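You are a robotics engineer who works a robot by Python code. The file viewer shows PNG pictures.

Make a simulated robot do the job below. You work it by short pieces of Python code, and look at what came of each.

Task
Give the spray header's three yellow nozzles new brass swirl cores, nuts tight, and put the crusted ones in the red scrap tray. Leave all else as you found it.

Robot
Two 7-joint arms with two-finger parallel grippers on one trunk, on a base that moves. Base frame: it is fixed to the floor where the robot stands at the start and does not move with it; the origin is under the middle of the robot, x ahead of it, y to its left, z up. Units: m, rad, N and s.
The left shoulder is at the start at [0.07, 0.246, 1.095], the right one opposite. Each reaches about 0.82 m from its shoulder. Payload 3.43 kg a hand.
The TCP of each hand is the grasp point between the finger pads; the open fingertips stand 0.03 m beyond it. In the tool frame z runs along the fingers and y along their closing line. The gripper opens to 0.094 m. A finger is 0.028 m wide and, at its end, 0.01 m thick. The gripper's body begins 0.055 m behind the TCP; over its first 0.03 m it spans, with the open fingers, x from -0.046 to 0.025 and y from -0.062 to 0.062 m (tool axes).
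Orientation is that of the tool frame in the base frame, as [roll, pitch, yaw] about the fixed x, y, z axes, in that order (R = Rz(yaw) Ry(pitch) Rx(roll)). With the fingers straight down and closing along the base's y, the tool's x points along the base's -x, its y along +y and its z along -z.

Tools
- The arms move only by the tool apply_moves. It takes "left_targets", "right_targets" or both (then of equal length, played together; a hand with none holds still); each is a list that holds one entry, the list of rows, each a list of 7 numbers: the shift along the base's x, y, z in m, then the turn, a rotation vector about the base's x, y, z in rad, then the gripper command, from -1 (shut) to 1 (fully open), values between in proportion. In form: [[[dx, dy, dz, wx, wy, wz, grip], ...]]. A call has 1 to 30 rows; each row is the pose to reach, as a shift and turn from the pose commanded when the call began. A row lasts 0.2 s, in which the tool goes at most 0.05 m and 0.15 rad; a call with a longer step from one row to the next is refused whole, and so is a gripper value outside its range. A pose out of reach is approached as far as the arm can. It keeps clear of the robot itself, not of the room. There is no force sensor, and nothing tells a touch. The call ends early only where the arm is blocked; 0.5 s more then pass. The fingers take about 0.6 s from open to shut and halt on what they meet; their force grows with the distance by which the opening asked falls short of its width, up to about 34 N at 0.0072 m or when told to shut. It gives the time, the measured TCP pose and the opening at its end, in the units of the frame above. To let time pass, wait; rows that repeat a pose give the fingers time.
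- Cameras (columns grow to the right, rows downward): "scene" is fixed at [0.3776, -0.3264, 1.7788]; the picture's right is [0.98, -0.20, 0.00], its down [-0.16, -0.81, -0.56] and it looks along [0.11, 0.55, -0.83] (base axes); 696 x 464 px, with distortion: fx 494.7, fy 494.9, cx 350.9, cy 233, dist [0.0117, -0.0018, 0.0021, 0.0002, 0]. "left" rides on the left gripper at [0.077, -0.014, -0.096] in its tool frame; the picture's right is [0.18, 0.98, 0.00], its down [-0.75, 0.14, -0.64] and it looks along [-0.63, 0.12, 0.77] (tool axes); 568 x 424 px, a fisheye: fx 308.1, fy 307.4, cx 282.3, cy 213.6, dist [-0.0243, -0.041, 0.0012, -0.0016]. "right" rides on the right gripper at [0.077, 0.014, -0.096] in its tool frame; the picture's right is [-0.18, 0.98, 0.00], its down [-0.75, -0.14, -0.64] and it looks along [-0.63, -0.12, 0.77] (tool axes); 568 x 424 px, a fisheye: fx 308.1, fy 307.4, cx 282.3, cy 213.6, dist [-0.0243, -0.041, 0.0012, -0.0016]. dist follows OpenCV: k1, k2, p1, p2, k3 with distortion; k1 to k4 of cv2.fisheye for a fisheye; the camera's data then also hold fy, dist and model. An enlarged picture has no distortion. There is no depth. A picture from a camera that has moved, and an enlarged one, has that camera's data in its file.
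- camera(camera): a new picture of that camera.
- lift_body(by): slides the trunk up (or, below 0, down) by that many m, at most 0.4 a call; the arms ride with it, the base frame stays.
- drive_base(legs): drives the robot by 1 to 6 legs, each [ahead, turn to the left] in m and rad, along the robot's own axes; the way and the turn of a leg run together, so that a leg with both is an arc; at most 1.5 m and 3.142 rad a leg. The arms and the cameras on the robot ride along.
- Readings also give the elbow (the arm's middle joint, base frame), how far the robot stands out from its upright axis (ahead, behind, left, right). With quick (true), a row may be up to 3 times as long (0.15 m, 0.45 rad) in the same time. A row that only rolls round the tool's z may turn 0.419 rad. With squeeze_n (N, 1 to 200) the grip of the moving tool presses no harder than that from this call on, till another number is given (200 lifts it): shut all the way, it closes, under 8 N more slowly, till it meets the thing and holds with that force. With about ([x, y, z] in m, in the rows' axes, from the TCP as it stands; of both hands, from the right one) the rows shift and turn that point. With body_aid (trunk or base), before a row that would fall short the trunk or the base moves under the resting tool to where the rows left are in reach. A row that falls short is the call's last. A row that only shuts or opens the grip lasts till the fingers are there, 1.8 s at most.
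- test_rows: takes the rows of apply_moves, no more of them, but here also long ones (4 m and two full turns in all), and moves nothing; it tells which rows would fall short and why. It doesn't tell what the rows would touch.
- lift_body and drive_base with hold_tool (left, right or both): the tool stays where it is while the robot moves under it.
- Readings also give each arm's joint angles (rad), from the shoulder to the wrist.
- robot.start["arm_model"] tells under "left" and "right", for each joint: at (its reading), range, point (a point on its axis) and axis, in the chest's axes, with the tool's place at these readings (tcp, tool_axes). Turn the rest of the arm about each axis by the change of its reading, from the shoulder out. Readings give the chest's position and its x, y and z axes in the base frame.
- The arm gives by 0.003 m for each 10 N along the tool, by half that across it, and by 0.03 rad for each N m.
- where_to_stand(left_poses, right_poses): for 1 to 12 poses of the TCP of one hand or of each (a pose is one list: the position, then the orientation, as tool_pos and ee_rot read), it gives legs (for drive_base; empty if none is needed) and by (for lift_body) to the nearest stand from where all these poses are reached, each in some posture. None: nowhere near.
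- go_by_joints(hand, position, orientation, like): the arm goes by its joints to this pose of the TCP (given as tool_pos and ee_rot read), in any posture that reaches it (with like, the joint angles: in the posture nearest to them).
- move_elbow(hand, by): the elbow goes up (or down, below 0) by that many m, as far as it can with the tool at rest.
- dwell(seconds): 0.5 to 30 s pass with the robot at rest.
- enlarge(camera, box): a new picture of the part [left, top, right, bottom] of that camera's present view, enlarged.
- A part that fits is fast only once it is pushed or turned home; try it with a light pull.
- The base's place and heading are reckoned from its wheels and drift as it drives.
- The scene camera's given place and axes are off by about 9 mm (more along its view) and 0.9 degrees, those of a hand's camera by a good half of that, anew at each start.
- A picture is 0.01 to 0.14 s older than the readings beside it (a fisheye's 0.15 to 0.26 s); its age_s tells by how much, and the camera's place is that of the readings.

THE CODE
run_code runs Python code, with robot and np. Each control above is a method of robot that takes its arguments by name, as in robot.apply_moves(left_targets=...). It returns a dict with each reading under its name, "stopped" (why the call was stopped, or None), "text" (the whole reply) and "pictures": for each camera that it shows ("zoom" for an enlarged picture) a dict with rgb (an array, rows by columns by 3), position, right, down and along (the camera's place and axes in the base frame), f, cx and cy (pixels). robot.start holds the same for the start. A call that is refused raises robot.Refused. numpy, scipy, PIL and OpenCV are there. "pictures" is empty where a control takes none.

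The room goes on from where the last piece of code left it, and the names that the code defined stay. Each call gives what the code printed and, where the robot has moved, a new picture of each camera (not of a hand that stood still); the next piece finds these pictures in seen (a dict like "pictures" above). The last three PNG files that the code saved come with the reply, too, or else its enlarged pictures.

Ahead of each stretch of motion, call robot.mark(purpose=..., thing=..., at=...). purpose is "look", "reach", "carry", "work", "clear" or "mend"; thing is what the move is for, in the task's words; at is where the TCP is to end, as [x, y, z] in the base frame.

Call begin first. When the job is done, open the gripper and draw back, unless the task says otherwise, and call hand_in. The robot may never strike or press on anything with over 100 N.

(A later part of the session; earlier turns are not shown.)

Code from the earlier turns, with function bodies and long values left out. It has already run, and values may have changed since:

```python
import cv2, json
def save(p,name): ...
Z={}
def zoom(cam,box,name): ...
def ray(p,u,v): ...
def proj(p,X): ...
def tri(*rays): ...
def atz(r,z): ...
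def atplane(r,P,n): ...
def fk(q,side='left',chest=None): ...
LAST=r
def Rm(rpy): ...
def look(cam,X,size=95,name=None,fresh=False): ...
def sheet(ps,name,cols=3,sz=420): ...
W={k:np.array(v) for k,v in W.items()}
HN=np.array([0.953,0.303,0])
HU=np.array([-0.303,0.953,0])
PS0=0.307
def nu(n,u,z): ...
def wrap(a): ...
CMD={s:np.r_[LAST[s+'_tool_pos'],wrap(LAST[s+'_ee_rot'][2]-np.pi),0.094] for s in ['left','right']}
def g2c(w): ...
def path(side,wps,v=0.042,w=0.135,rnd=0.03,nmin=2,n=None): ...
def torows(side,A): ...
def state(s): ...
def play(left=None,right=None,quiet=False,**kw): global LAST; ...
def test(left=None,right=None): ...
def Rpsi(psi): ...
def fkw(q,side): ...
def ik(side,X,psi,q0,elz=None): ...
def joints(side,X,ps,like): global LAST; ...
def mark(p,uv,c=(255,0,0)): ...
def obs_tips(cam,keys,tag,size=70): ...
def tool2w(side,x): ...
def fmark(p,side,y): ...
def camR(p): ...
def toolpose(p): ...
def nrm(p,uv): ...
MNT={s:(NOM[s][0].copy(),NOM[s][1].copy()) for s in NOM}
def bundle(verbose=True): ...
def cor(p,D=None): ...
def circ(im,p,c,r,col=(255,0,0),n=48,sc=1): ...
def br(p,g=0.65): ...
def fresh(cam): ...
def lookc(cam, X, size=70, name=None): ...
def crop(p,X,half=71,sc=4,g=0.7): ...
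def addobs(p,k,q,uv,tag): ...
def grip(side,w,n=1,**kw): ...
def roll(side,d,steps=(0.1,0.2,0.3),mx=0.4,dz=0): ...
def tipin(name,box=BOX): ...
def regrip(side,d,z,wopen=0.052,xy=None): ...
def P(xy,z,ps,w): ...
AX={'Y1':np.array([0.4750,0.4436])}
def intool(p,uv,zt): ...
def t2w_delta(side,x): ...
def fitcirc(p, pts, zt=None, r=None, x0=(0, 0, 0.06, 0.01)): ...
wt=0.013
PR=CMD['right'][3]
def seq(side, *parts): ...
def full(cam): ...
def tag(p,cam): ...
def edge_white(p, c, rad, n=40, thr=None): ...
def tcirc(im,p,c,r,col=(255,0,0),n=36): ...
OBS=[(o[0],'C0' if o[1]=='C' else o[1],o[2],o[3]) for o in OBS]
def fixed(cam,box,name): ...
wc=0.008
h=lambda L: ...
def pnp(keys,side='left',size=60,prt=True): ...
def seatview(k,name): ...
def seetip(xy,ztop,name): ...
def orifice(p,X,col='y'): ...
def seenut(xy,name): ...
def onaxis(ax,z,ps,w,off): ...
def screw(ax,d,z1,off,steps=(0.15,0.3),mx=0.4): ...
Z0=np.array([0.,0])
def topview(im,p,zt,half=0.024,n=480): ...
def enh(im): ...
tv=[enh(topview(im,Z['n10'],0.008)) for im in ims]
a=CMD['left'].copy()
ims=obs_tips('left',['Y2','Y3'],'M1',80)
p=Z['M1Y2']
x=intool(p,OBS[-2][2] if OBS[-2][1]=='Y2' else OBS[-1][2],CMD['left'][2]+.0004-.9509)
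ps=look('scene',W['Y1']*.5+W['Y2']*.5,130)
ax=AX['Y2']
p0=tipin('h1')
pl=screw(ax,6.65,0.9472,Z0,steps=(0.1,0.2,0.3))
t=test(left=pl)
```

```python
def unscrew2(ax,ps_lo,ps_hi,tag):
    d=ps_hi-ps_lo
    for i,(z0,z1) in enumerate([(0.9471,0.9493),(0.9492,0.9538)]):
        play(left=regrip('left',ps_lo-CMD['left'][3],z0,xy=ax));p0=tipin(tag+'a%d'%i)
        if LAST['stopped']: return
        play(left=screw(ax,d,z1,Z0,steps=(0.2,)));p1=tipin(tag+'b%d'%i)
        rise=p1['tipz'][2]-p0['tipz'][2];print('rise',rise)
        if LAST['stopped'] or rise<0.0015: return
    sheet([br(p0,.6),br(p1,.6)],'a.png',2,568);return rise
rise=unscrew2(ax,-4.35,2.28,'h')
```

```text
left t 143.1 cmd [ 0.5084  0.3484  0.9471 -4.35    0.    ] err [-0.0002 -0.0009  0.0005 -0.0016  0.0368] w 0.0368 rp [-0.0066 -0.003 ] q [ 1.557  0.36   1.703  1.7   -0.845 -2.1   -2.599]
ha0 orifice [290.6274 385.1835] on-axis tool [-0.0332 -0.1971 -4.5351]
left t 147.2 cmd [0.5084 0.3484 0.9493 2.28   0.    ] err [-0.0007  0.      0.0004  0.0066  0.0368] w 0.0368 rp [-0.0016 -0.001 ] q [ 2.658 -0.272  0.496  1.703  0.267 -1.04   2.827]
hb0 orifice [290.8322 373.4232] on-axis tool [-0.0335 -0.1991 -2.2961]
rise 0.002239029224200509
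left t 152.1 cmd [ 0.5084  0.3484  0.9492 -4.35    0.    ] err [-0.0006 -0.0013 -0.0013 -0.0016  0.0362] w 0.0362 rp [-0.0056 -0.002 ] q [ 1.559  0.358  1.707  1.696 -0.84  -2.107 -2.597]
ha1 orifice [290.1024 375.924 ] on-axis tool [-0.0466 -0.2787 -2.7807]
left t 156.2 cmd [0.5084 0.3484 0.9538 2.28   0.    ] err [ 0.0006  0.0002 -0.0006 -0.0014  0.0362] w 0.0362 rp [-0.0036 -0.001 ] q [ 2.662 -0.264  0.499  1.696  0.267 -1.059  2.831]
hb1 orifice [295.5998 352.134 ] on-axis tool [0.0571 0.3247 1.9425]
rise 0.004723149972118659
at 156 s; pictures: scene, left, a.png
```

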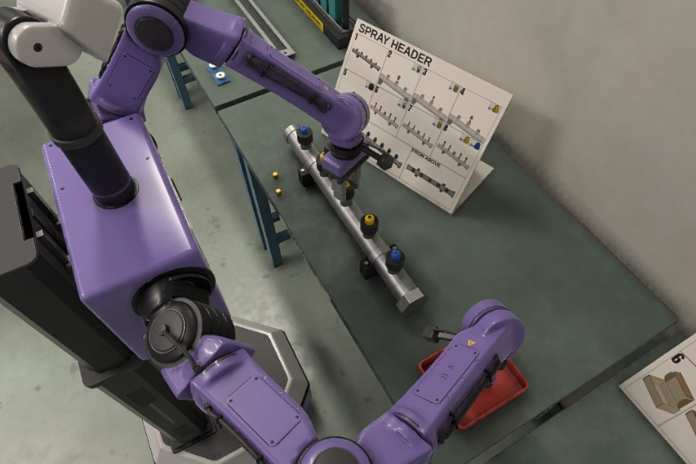

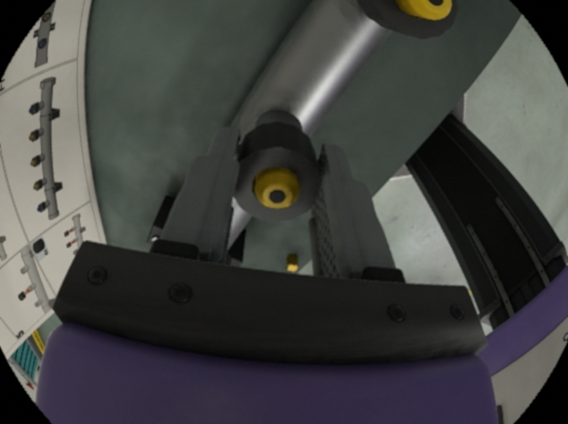

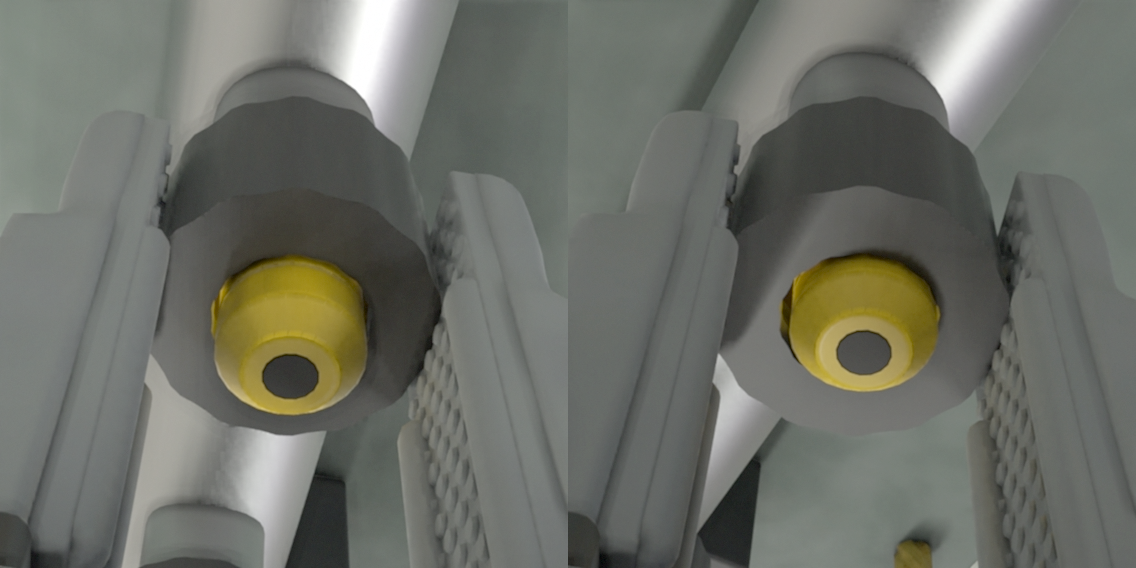

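```python
def nut_off(ax,NUTP,zset,tag,thing):
    robot.mark(purpose='carry',thing=thing,at=[NUTP[0],NUTP[1],zset+.001])
    c=CMD['left'].copy();c[2]=0.998
    play(left=path('left',[c],v=0.014))
    p1=tipin(tag+'up')
    if 'tipz' in p1 and p1['tipz'][2]<0.02: print('tip came along?');return False
    pl=path('left',[P(NUTP*.85+np.r_[ax,0]*.15,1.0,0.55,0),P(NUTP,0.93,PS0,0),P(NUTP,zset+.012,PS0,0)],w=0.145)
    pl=np.vstack([pl,P(NUTP,zset+.005,PS0,0),P(NUTP,zset+.002,PS0,0),P(NUTP,zset,PS0,0)])
    t=test(left=pl)
    if not t.startswith('every'): print(t);return False
    play(left=pl);p2=tipin(tag+'dn');print(toolpose(p2)[0]);sheet([br(p1,.6),br(p2,.6)],'a.png',2,568);return True
NUTP=nu(.504,.135,0);TIPP=nu(.503,.21,0)
nut_off(ax,NUTP,0.8530,'h','nut of the second yellow nozzle')
```

```text
left t 157.7 cmd [0.5084 0.3484 0.998  2.28   0.    ] err [ 0.0009  0.0006  0.0005 -0.0034  0.0362] w 0.0362 rp [-0.0026  0.003 ] q [ 2.735 -0.23   0.515  1.665  0.314 -1.194  2.866]
left t 162.1 cmd [0.4394 0.2814 0.853  0.307  0.    ] err [0.0005 0.0001 0.0033 0.0026 0.0362] w 0.0362 rp [ 0.0036 -0.003 ] q [ 2.335 -0.117  0.817  1.883 -0.539 -0.859  1.538]
[0.4403 0.2804 0.8561]
at 162 s; pictures: scene, left, a.png
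```

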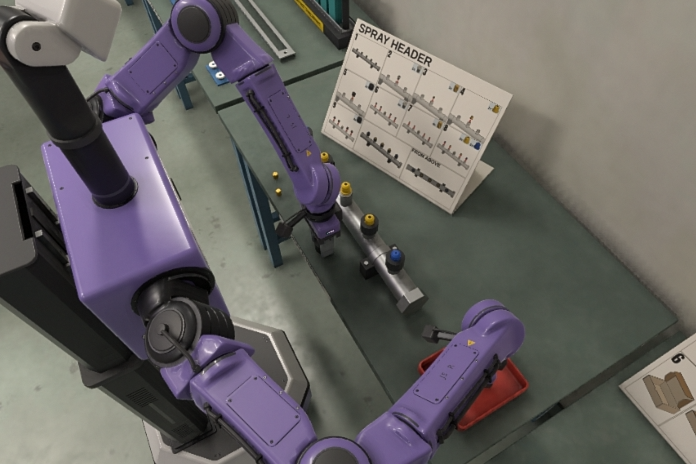

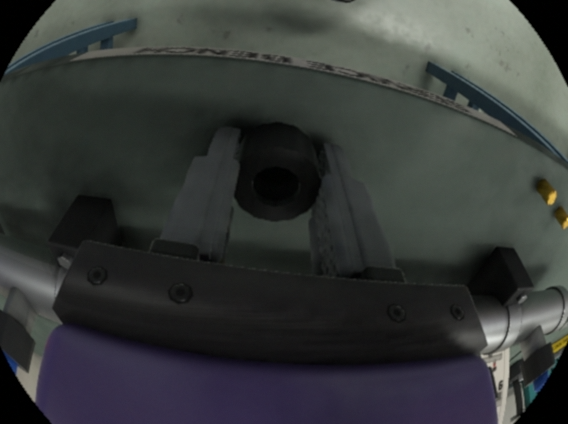

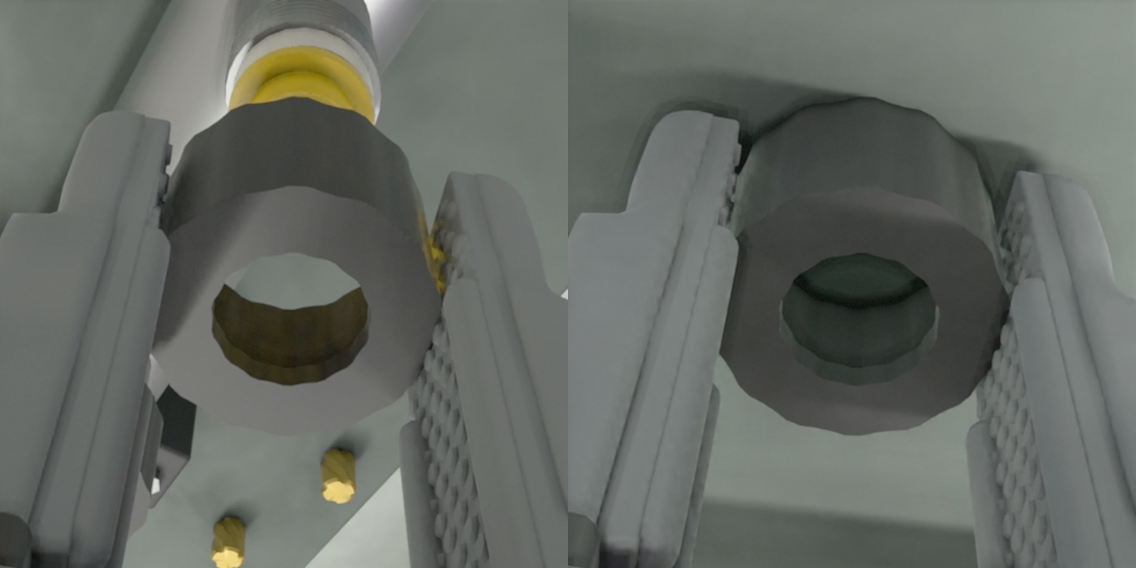

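```python
def to_tip(k,NUTP,thing,tag):
    ax=AX[k];robot.mark(purpose='reach',thing=thing,at=[ax[0],ax[1],0.964])
    a=P(NUTP,0.855,PS0,.052)
    pl=seq('left',[a,a],([P(NUTP,0.995,PS0,.048),P(ax,0.998,PS0,.038),P(ax,0.986,PS0,.036)],dict(rnd=0.03)),[P(ax,0.981,PS0,.036)])
    play(left=pl)
    fresh('left');p=lookc('left',W[k]-[0,0,.01],90,tag);uv=orifice(cor(p),W[k]);X=atz(ray(cor(p),*uv),W[k][2])
    print('tip in tool',intool(p,uv,CMD['left'][2]+.0005-W[k][2])*1000,'world',X);save(dict(rgb=mark(br(p),uv)),'a.png');return X,p,uv
X,p,uv=to_tip('Y2',NUTP,'tip of the second yellow nozzle','M2')
T,R2=pnp(['Y1','Y3','B0']);print('axis in tool',R2.T@(W['Y2']-T)*1000)
if np.linalg.norm(X[:2]-AX['Y2'])<0.003:
    xy=AX['Y2']
    play(left=seq('left',([P(xy,0.9635,PS0,.034)],dict(n=3)),[P(xy,0.9635,PS0,.034),P(xy,0.9635,PS0,wt)]))
    p1=tipin('u1');save(dict(rgb=br(p1)),'b.png')
```

```text
left t 164.6 cmd [0.5084 0.3484 0.981  0.307  0.036 ] err [ 0.0005  0.0021 -0.0006 -0.0014  0.0002] w 0.0362 rp [-0.0016 -0.001 ] q [ 2.409  0.127  0.867  1.682 -0.319 -1.318  1.393]
tip in tool [ 1.27   -0.3003 31.3054] world [0.5076 0.3486 0.9502]
pnp ['Y1', 'Y3', 'B0'] [0.5093 0.3498 0.9821] -cmd [0.8793 1.3662 1.1289] adj [ 0.2638  0.3694  1.1782  1.2562  0.4078 -0.066 ] cost 4.01
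axis in tool [ 1.1314 -0.9546 31.9345]
left t 166.6 cmd [0.5084 0.3484 0.9635 0.307  0.013 ] err [ 0.0006  0.0009  0.0004 -0.0014  0.0051] w 0.0181 rp [-0.0016 -0.001 ] q [ 2.386  0.112  0.848  1.689 -0.349 -1.267  1.384]
u1 orifice [294.8215 292.9881] on-axis tool [ 0.0211  0.1219 14.9755]
at 167 s; pictures: scene, left, a.png, b.png
```

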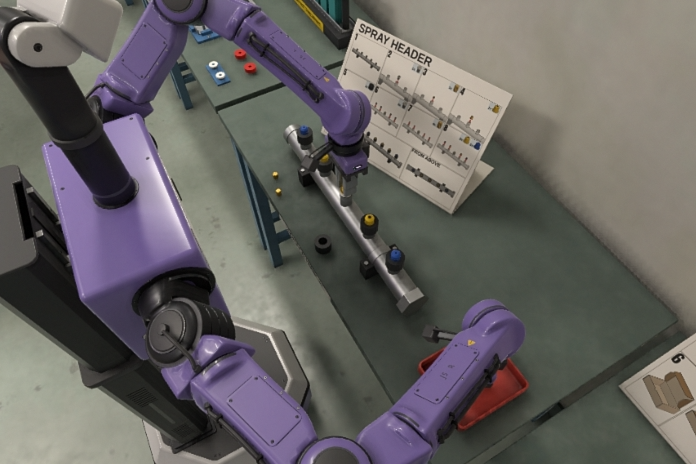

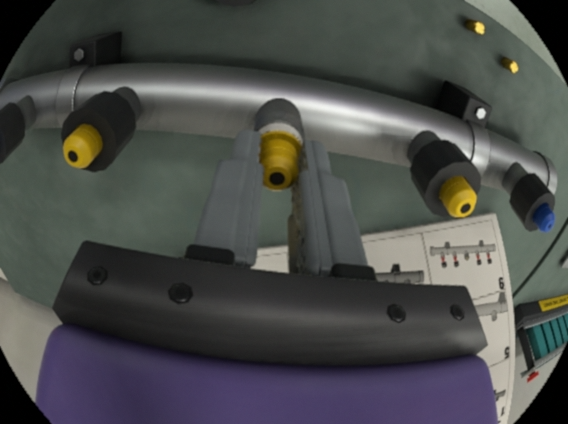

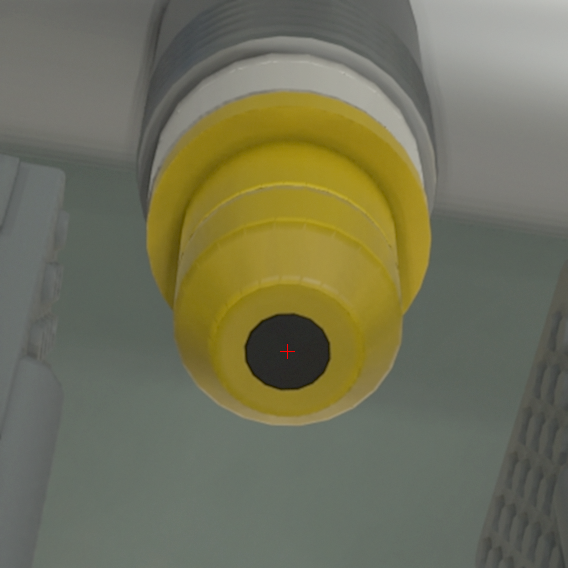

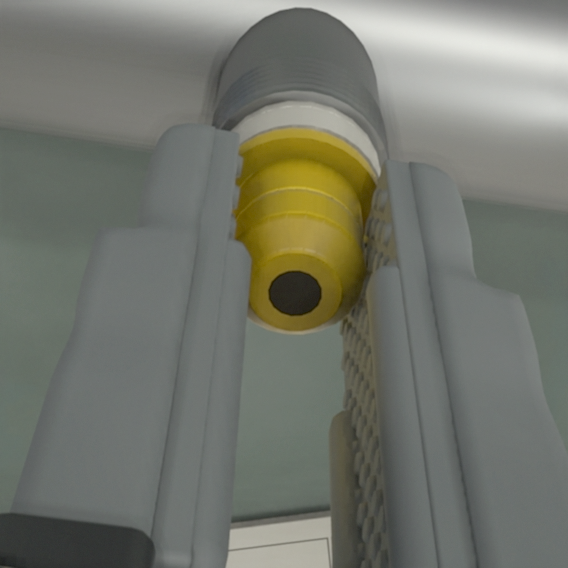

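```python
def tip_off(k,TIPP,thing,tag):
    robot.mark(purpose='carry',thing=thing,at=[TIPP[0],TIPP[1],0.856])
    c=CMD['left'].copy();c[2]=1.0
    play(left=path('left',[c],v=0.014))
    p1=tipin(tag+'up');g=p1['rgb'][45:110,270:325].reshape(-1,3).mean(0);print('colour over the seat',g)
    if g.mean()>135: print('seat looks empty');save(dict(rgb=br(p1)),'a.png');return False
    pl=path('left',[P(TIPP,0.998,PS0,wt),P(TIPP,0.868,PS0,wt)],rnd=0.05)
    pl=np.vstack([pl,P(TIPP,0.861,PS0,wt),P(TIPP,0.857,PS0,wt),P(TIPP,0.855,PS0,wt)])
    play(left=pl);p2=tipin(tag+'dn');print(toolpose(p2)[0]);sheet([br(p1),br(p2)],'a.png',2,568);return True
print(Z['t2']['rgb'][45:110,270:325].reshape(-1,3).mean(0))
tip_off('Y2',TIPP,'tip of the second yellow nozzle','u')
```

```text
[68.3544 65.3799 58.7491]
left t 167.9 cmd [0.5084 0.3484 1.     0.307  0.013 ] err [-0.0002 -0.0004 -0.0007 -0.0014  0.0051] w 0.0181 rp [-0.0006 -0.001 ] q [ 2.435  0.134  0.885  1.662 -0.278 -1.372  1.4  ]
uup orifice [294.6932 293.0872] on-axis tool [ 0.0182  0.1054 14.9514]
colour over the seat [87.1804 84.5762 75.6375]
left t 169.9 cmd [0.4157 0.3525 0.855  0.307  0.013 ] err [ 0.0008  0.0006 -0.0002 -0.0014  0.0051] w 0.0181 rp [-0.0016 -0.003 ] q [ 2.37   0.091  0.733  2.079 -0.7   -0.822  1.527]
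udn orifice [294.6424 293.1878] on-axis tool [ 0.0171  0.0991 14.9272]
[0.417  0.3522 0.8546]
at 170 s; pictures: scene, left, a.png
```

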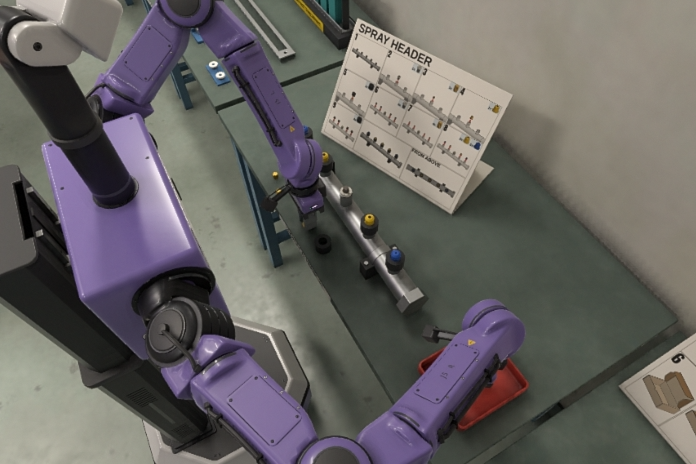

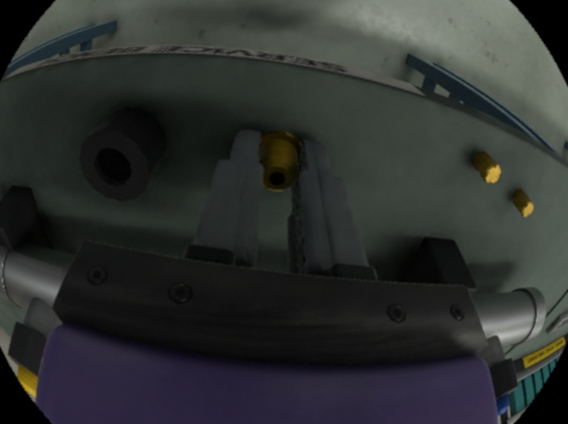

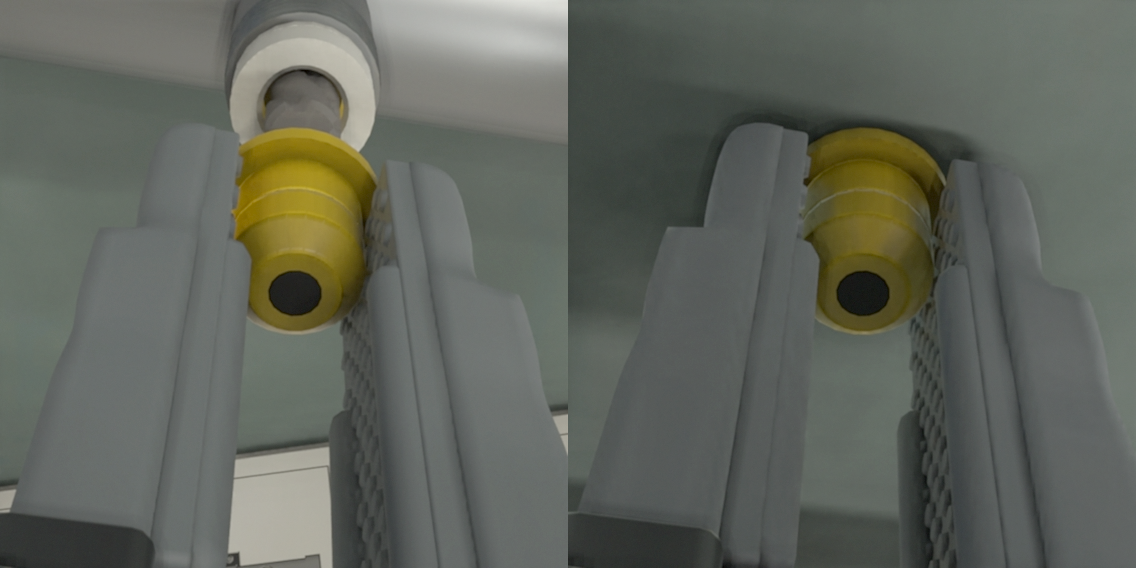

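```python
def both_to_cores(k,ck,TIPP):
    a=P(TIPP,0.8555,PS0,0.032)
    pl=seq('left',[a,a],([P(TIPP,0.905,PS0,0.032),P(W[ck],0.905,PS0,.032),P(W[ck],.884,PS0,.032)],dict(rnd=0.025,v=0.03)),[P(W[ck],.879,PS0,.032)])
    c=CMD['right']
    pr=seq('right',([P(c,0.96,PR,.032),P(nu(.60,-.13,0),1.012,PR,.032),P(W[k],1.012,PR,.032),P(W[k],0.992,PR,.032)],dict(rnd=0.05)),[P(W[k],0.986,PR,.032)])
    t=test(left=pl,right=pr);print(len(pl),len(pr),t)
    if not t.startswith('every'): return
    robot.mark(purpose='reach',thing='new brass swirl core (left hand) and crusted core (right hand)',at=[W[ck][0],W[ck][1],0.858])
    play(left=pl,right=pr)
    fresh('left');fresh('right')
    pc=lookc('left',W[ck]+[0,0,-.006],60,'PC');po=lookc('right',W[k]+[0,0,-.02],80,'PO')
    q=cor(pc);im=br(pc,.8);X=np.r_[W[ck][:2],.837];circ(im,q,X,.0056,n=24);im=mark(im,proj(q,X));print(proj(q,X))
    q=cor(po);im2=br(po,.8);circ(im2,q,W[k]+[0,0,-.022],.0124)
    sheet([im,im2],'a.png',2,568);print(toolpose(pc)[0],toolpose(po)[0])
both_to_cores('Y2','B',TIPP)
```

```text
12 16 every row is in reach
left t 173.6 cmd [0.3559 0.5083 0.879  0.307  0.032 ] err [ 0.0013  0.0012  0.0014 -0.0014  0.0001] w 0.0321 rp [-0.0016 -0.001 ] q [ 2.641  0.618  0.372  2.368 -0.873 -0.937  1.295]
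right t 173.6 cmd [ 0.5084  0.3486  0.986  -0.303   0.032 ] err [-0.0017 -0.0009  0.0001  0.0064 -0.0004] w 0.0316 rp [ 0.0036 -0.001 ] q [ 1.948  0.318  1.389  1.656  1.365  1.794 -1.808]
[283.8875 344.2283]
[0.3578 0.5091 0.8804] [0.5065 0.3473 0.9861]
at 174 s; pictures: scene, right, left, a.png
```

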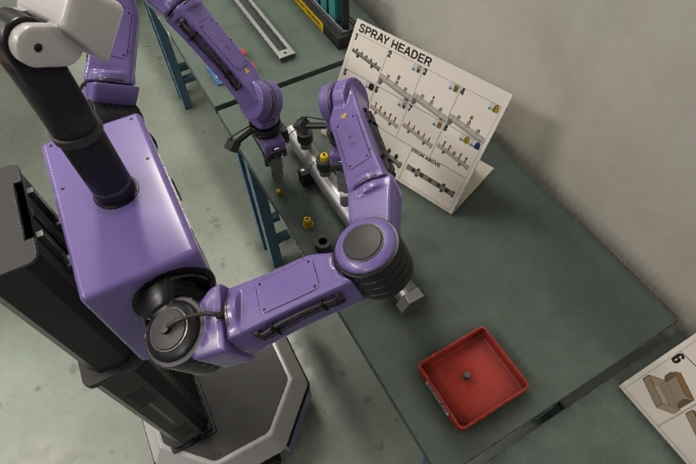

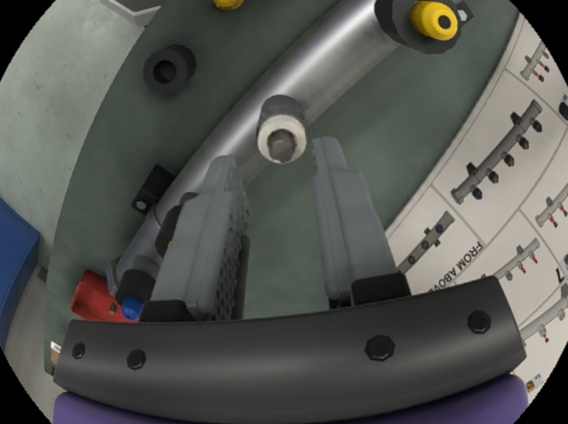

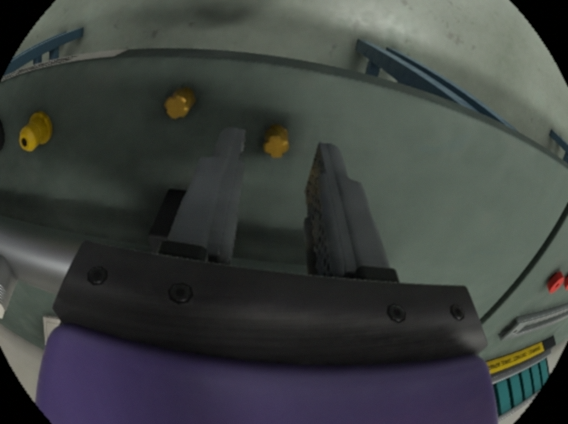

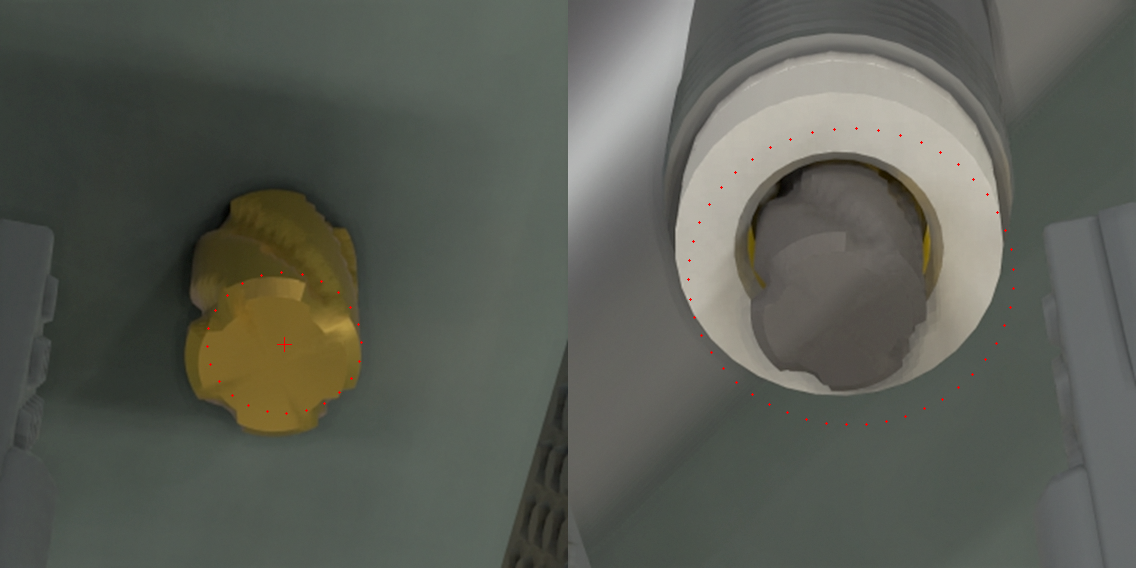

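```python
pc,po=Z['PC'],Z['PO']
x=intool(pc,(273,364),0.880-0.837);print('core',x*1000,CMD['left'][:2]+t2w_delta('left',x),atz(ray(cor(pc),273,364),.837))
pts=[(675-568,245),(1003-568,245),(838-568,93),(840-568,395),(720-568,141),(958-568,141),(722-568,350),(958-568,350)]
a=fitcirc(po,pts,zt=0.9862-0.9285)[0];b=fitcirc(po,pts,r=.0124)[0];print(a*1000,b*1000,CMD['right'][:2]+t2w_delta('right',a),toolpose(po))
T,R2=pnp(['Y1','B4'],'right');print('axis in tool',R2.T@(W['Y2']-[0,0,.022]-T)*1000)
```

```text
core [ 0.4552 -0.7724 43.    ] [0.3557 0.5075] [0.3577 0.5084 0.837 ]
[ 1.2573  1.5878 57.7    12.3612] [ 1.0401  1.5445 58.1431 12.4   ] [0.5077 0.3505] (array([0.5065, 0.3473, 0.9861]), array([[-0.9567,  0.2911, -0.0028],
       [ 0.2911,  0.9567, -0.0024],
       [ 0.002 , -0.0031, -1.    ]]), array([-0.0003, -0.0007, -0.0001]))
pnp ['Y1'] [0.5087 0.3482 0.987 ] -cmd [ 0.2817 -0.402   0.9917] adj [ 2.1525  0.8327  0.9378  0.3528 -0.1396 -0.6859] cost 6.7
axis in tool [ 0.2717  0.4616 58.7967]
at 174 s; pictures: 312_zoom.png, 313_zoom.png
```

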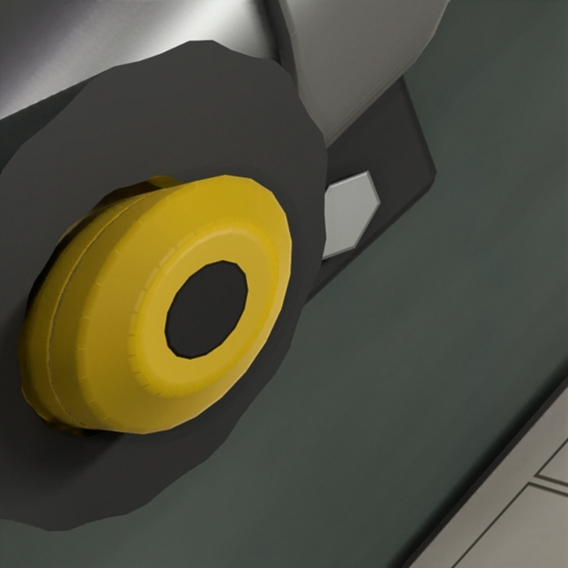

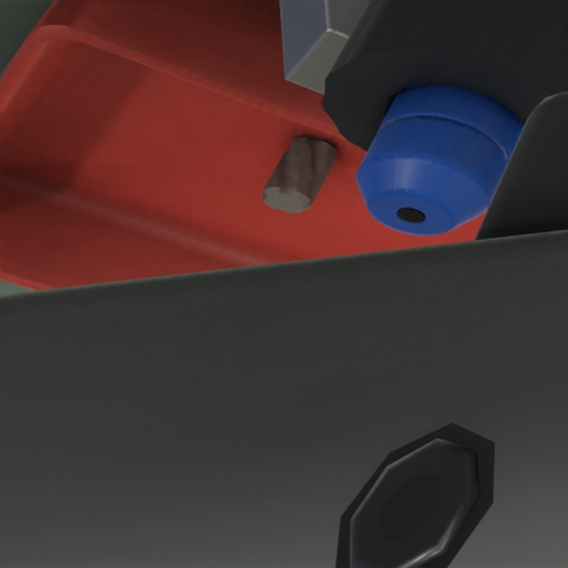

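```python
def grip_cores(xyL,xyR,k):
    pl=seq('left',([P(xyL,0.870,PS0,.028),P(xyL,0.8580,PS0,.028)],dict(n=4,rnd=0.004)),[P(xyL,0.858,PS0,.028),P(xyL,0.858,PS0,wc)])
    pr=seq('right',([P(xyR,0.975,PR,.028),P(xyR,0.9602,PR,.028)],dict(n=4,rnd=0.004)),[P(xyR,0.9602,PR,.028),P(xyR,0.9602,PR,wc)])
    play(left=pl,right=pr)
    if LAST['stopped'] or not(0.0105<LAST['right_gripper_width']<0.0135): return
    pc=fixed('left',[225,85,330,190],'CG');print('L z',toolpose(pc)[0])
    robot.mark(purpose='carry',thing='crusted core to the red scrap tray',at=[0.66,-0.05,0.863])
    play(right=path('right',[P(xyR,0.995,PR,wc)],v=0.01))
    fresh('right');po=lookc('right',W[k]+[0,0,-.01],110,'OG')
    sheet([br(pc,.7),br(po,.7)],'a.png',2,568)
xyR=CMD['right'][:2]+t2w_delta('right',[.0008,.0011]);xyL=np.array([0.3565,0.508])
grip_cores(xyL,xyR,'Y2')
```

```text
left t 176.4 cmd [0.3565 0.508  0.858  0.307  0.008 ] err [ 0.      0.0001  0.0002 -0.0014  0.0035] w 0.0115 rp [-0.0006 -0.003 ] q [ 2.573  0.579  0.358  2.356 -0.951 -0.859  1.314]
right t 176.4 cmd [ 0.508   0.3499  0.9602 -0.303   0.008 ] err [ 0.     -0.0011  0.      0.0064  0.0035] w 0.0115 rp [ 0.0036 -0.001 ] q [ 1.902  0.316  1.368  1.669  1.342  1.745 -1.777]
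L z [0.3567 0.5072 0.858 ]
right t 178.1 cmd [ 0.508   0.3499  0.995  -0.303   0.008 ] err [-0.0001 -0.0008 -0.0014  0.0064  0.0035] w 0.0115 rp [ 0.0036 -0.001 ] q [ 1.965  0.312  1.393  1.644  1.377  1.808 -1.824]
at 178 s; pictures: scene, right, left, a.png
```

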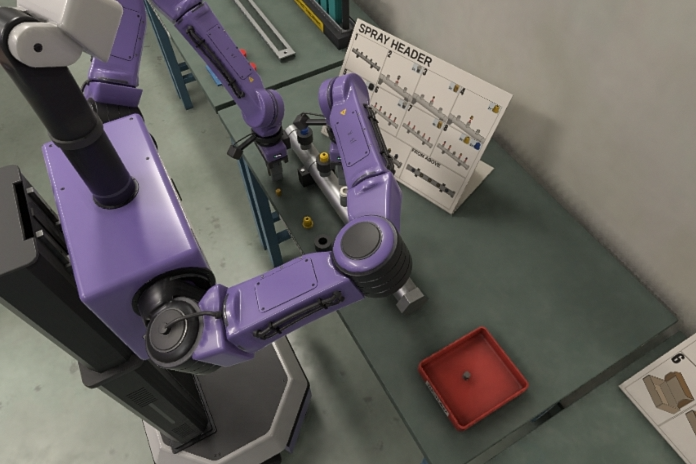

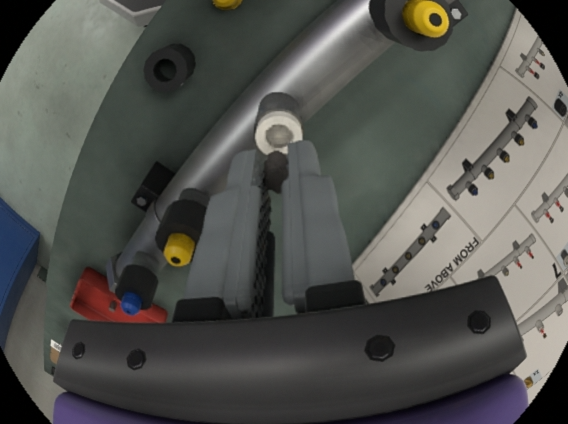

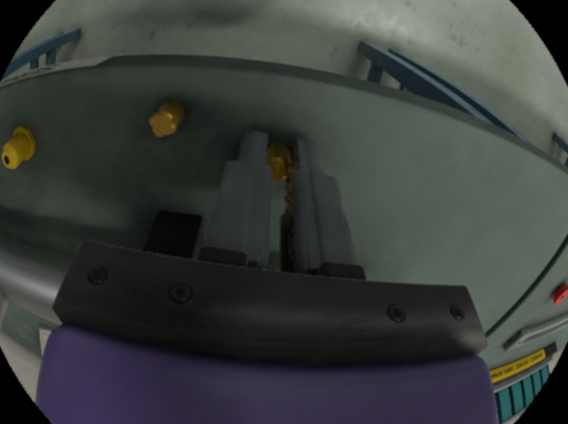

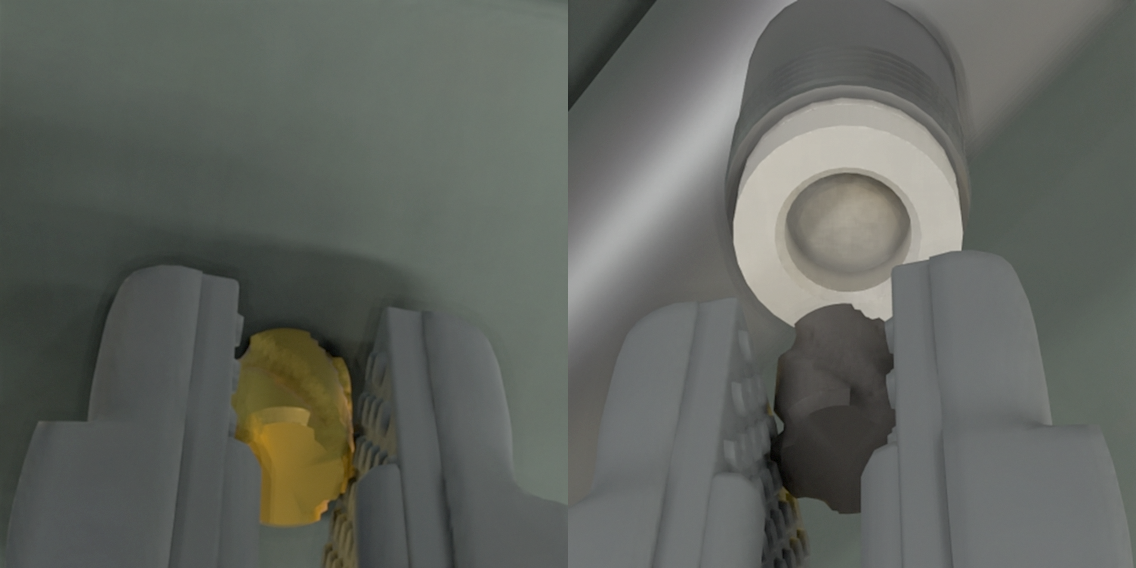

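```python
def carry_cores(k,xy,TR,keys):
    cl,cr=CMD['left'],CMD['right']
    pr=seq('right',([P(W[k]-0.05*HU,1.012,PR,wc),P(nu(.60,-.12,0),1.01,PR,wc),P(TR,0.97,PR,wc),P(TR,0.872,PR,wc)],dict(rnd=0.06)),[P(TR,0.864,PR,wc),P(TR,0.8625,PR,wc),P(TR,0.8625,PR,wc),P(TR,0.8625,PR,.028),P(TR,0.8625,PR,.028)])
    pl=seq('left',([P(cl,0.99,PS0,wc),P(xy-0.04*HN[:2]+0.05*HU[:2],1.008,PS0,wc),P(xy,1.005,PS0,wc),P(xy,0.988,PS0,wc)],dict(rnd=0.03,n=len(pr)-4)),[P(xy,z,PS0,wc) for z in (0.982,0.977,0.973,0.970)])
    t=test(left=pl,right=pr);print(len(pl),len(pr),t)
    if not t.startswith('every'): return
    robot.mark(purpose='carry',thing='crusted core to the red scrap tray (right hand), new brass swirl core to the nozzle (left hand)',at=[TR[0],TR[1],0.8625])
    play(left=pl,right=pr);return seatcheck(k,keys)
def seatcheck(k,keys,name='SC'):
    pc=fixed('left',[225,85,330,190],name)
    T,R2=pnp(keys);c=R2.T@(W[k]-[0,0,.022]-T);print('seat in tool',c*1000)
    im=br(pc,.7);tcirc(im,pc,c,.0078,n=48);tcirc(im,pc,c,.0124,n=60);sheet([im],'a.png',1,1136);return c
c=carry_cores('Y2',np.array([0.5078,0.3479]),np.array([0.695,-0.073]),['Y1','Y3','B0'])
```

```text
20 20 every row is in reach
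left t 183.4 cmd [0.5078 0.3479 0.97   0.307  0.008 ] err [ 0.001  -0.0017 -0.0003  0.0026  0.0035] w 0.0115 rp [ 0.0006 -0.004 ] q [ 2.414  0.093  0.834  1.684 -0.305 -1.265  1.363]
right t 183.4 cmd [ 0.695  -0.073   0.8625 -0.303   0.028 ] err [ 0.0004 -0.0005 -0.0015  0.0064 -0.0003] w 0.0277 rp [ 0.0036 -0.003 ] q [ 1.976  1.237  0.949  1.562  1.23   1.6   -2.749]
pnp ['Y1', 'Y3', 'B0'] [0.5103 0.347  0.9694] -cmd [ 2.5124 -0.9167 -0.5532] adj [ 1.2155  1.4308 -0.1216  1.2484  0.34   -0.9396] cost 5.75
seat in tool [ 1.157   2.0665 41.2584]
at 183 s; pictures: scene, right, left, a.png
```

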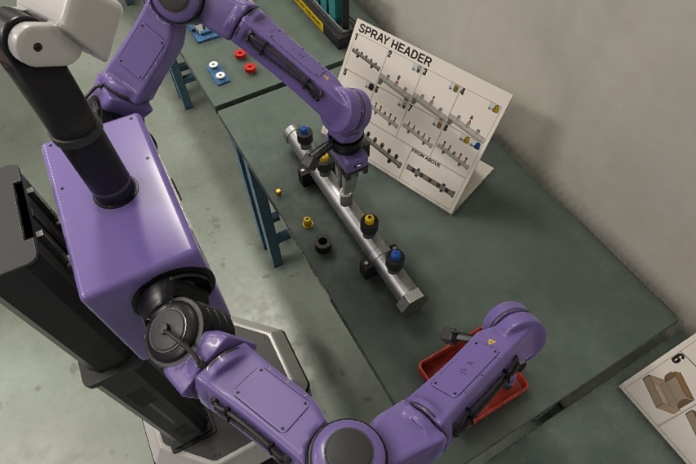

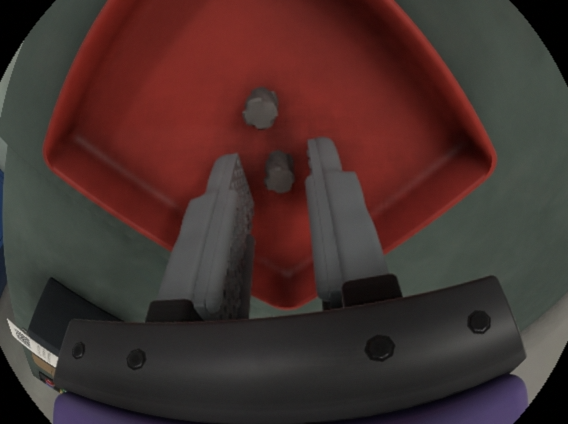

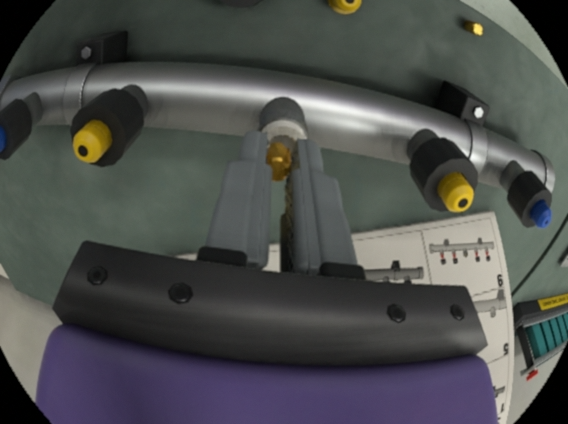

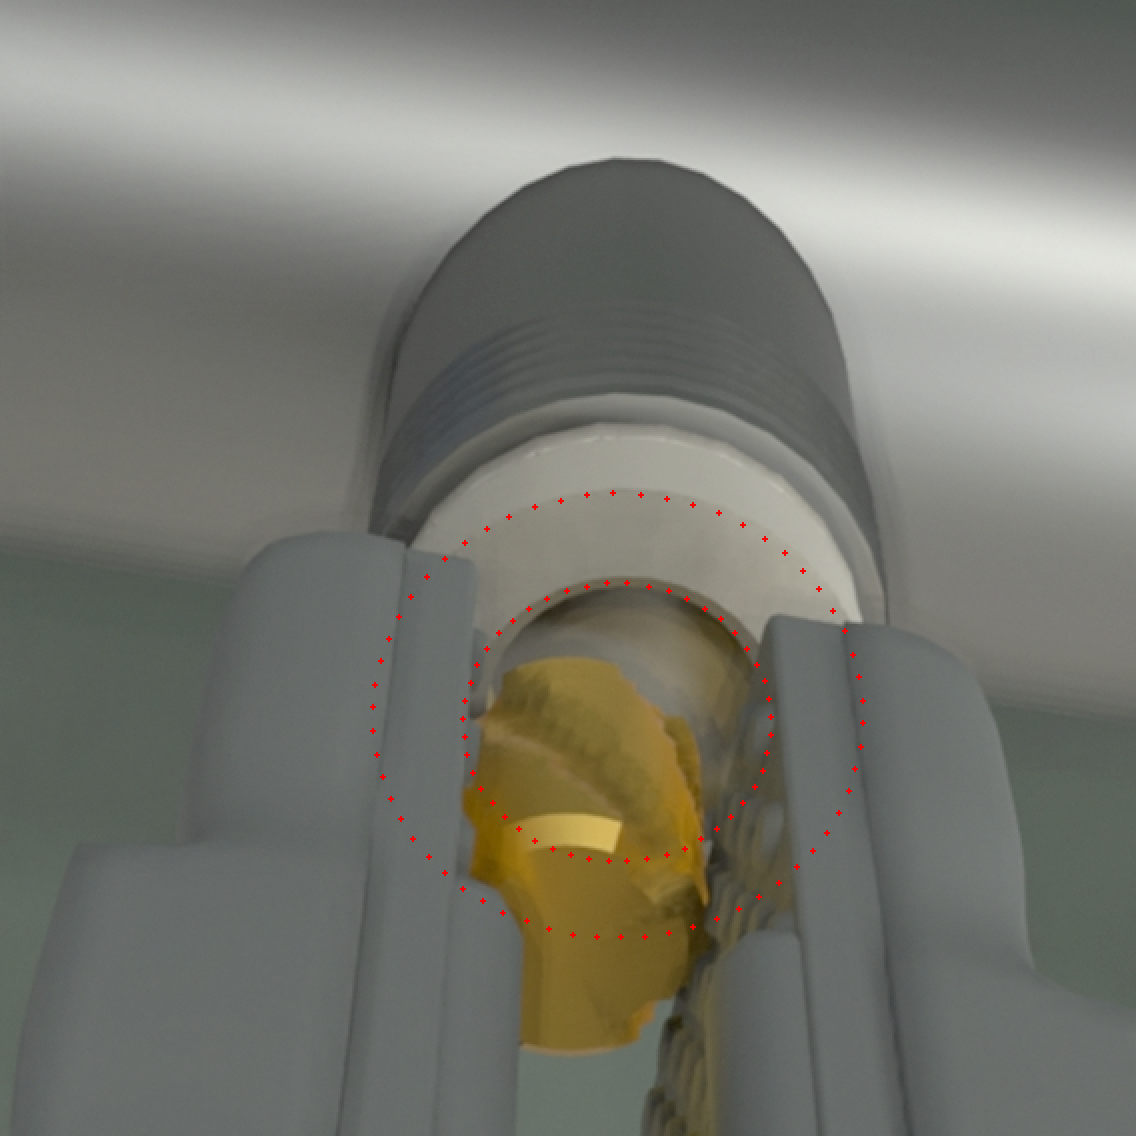

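```python
xy=CMD['left'][:2]+t2w_delta('left',[.0006,.0013])
robot.mark(purpose='work',thing='new brass swirl core into the second yellow nozzle',at=[xy[0],xy[1],0.959])
play(left=[P(xy,0.9692,PS0,wc),P(xy,0.9675,PS0,wc)])
c=seatcheck('Y2',['Y1','Y3','B0'])
```

```text
left t 184.4 cmd [0.5068 0.349  0.9675 0.307  0.008 ] err [0.0002 0.0004 0.0003 0.0026 0.0035] w 0.0115 rp [ 0.0006 -0.004 ] q [ 2.417  0.098  0.827  1.696 -0.311 -1.255  1.36 ]
pnp ['Y1', 'Y3', 'B0'] [0.5081 0.3491 0.967 ] -cmd [ 1.2215  0.1472 -0.464 ] adj [ 0.6303  0.6078 -0.6702  1.013   0.3136 -0.6202] cost 3.17
seat in tool [-0.3262 -0.6625 38.8398]
at 184 s; pictures: scene, a.png
```

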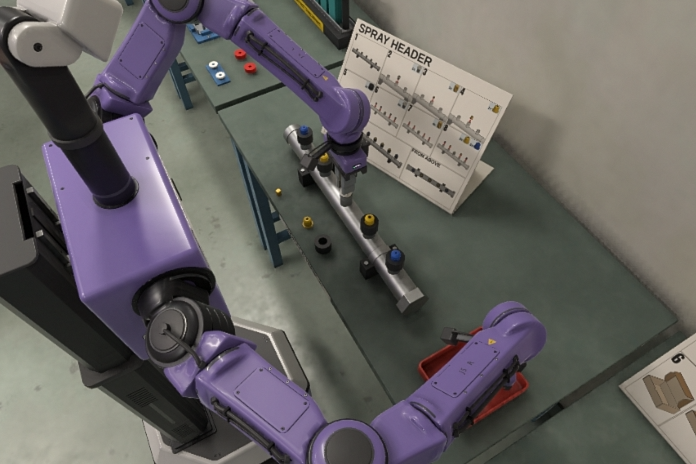

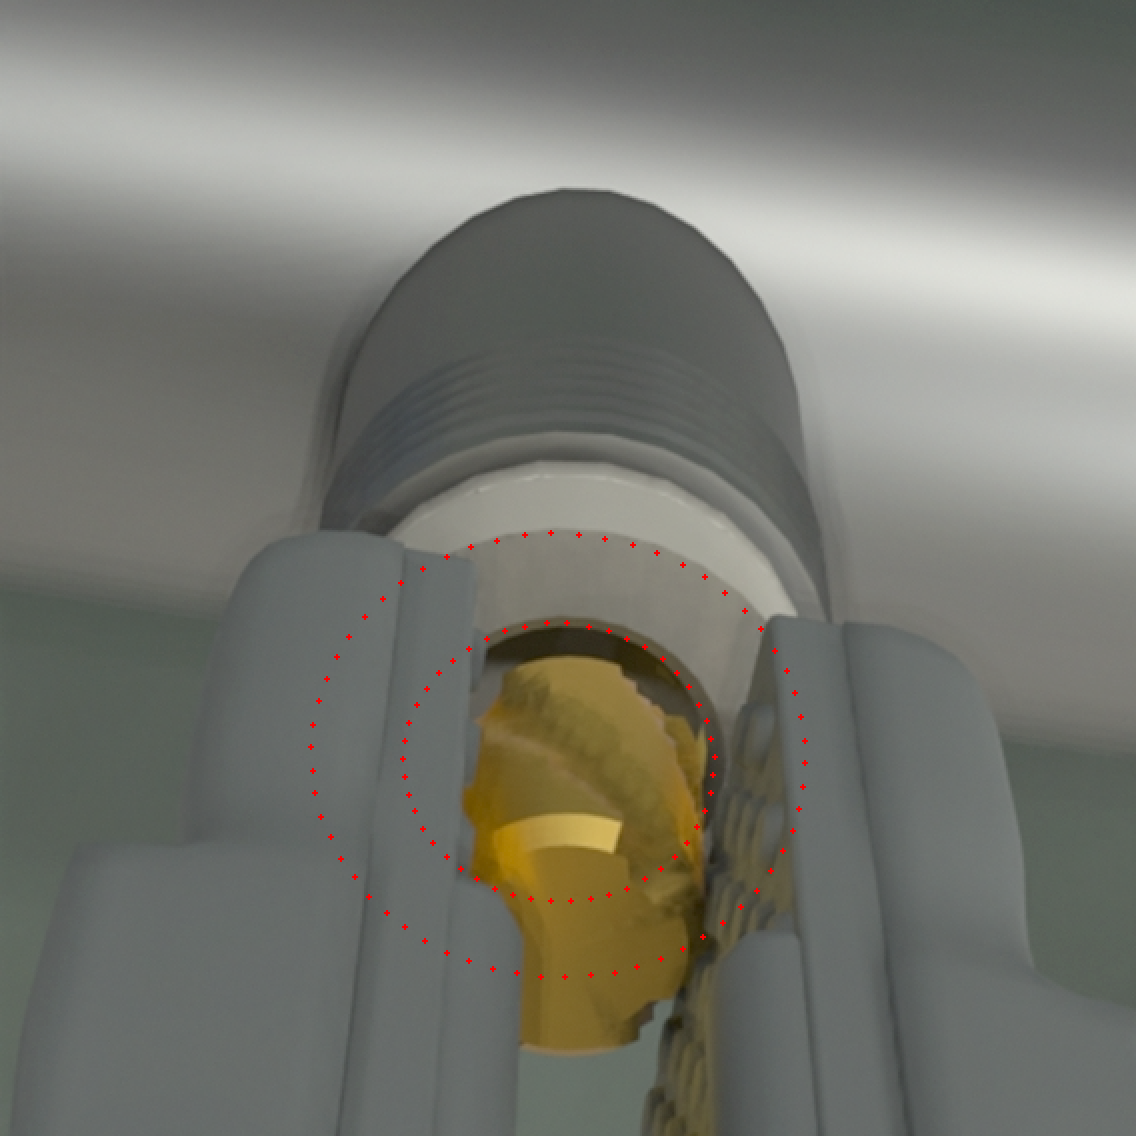

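```python
play(left=[P(xy,z,PS0,wc) for z in (0.9655,0.9635,0.9615,0.9595,0.9577)])
c=seatcheck('Y2',['Y1','Y3','B0'])
```

```text
left t 185.7 cmd [0.5068 0.349  0.9577 0.307  0.008 ] err [0.0005 0.0001 0.0002 0.0026 0.0035] w 0.0115 rp [ 0.0006 -0.004 ] q [ 2.405  0.091  0.819  1.698 -0.325 -1.232  1.354]
pnp ['Y1', 'Y3', 'B0'] [0.5085 0.3494 0.9595] -cmd [1.6592 0.4058 1.8275] adj [ 0.5944  1.267   0.7235  1.2352  0.4056 -0.0084] cost 4.86
seat in tool [ 0.1977 -0.7735 31.333 ]
at 186 s; pictures: scene, left, a.png
```

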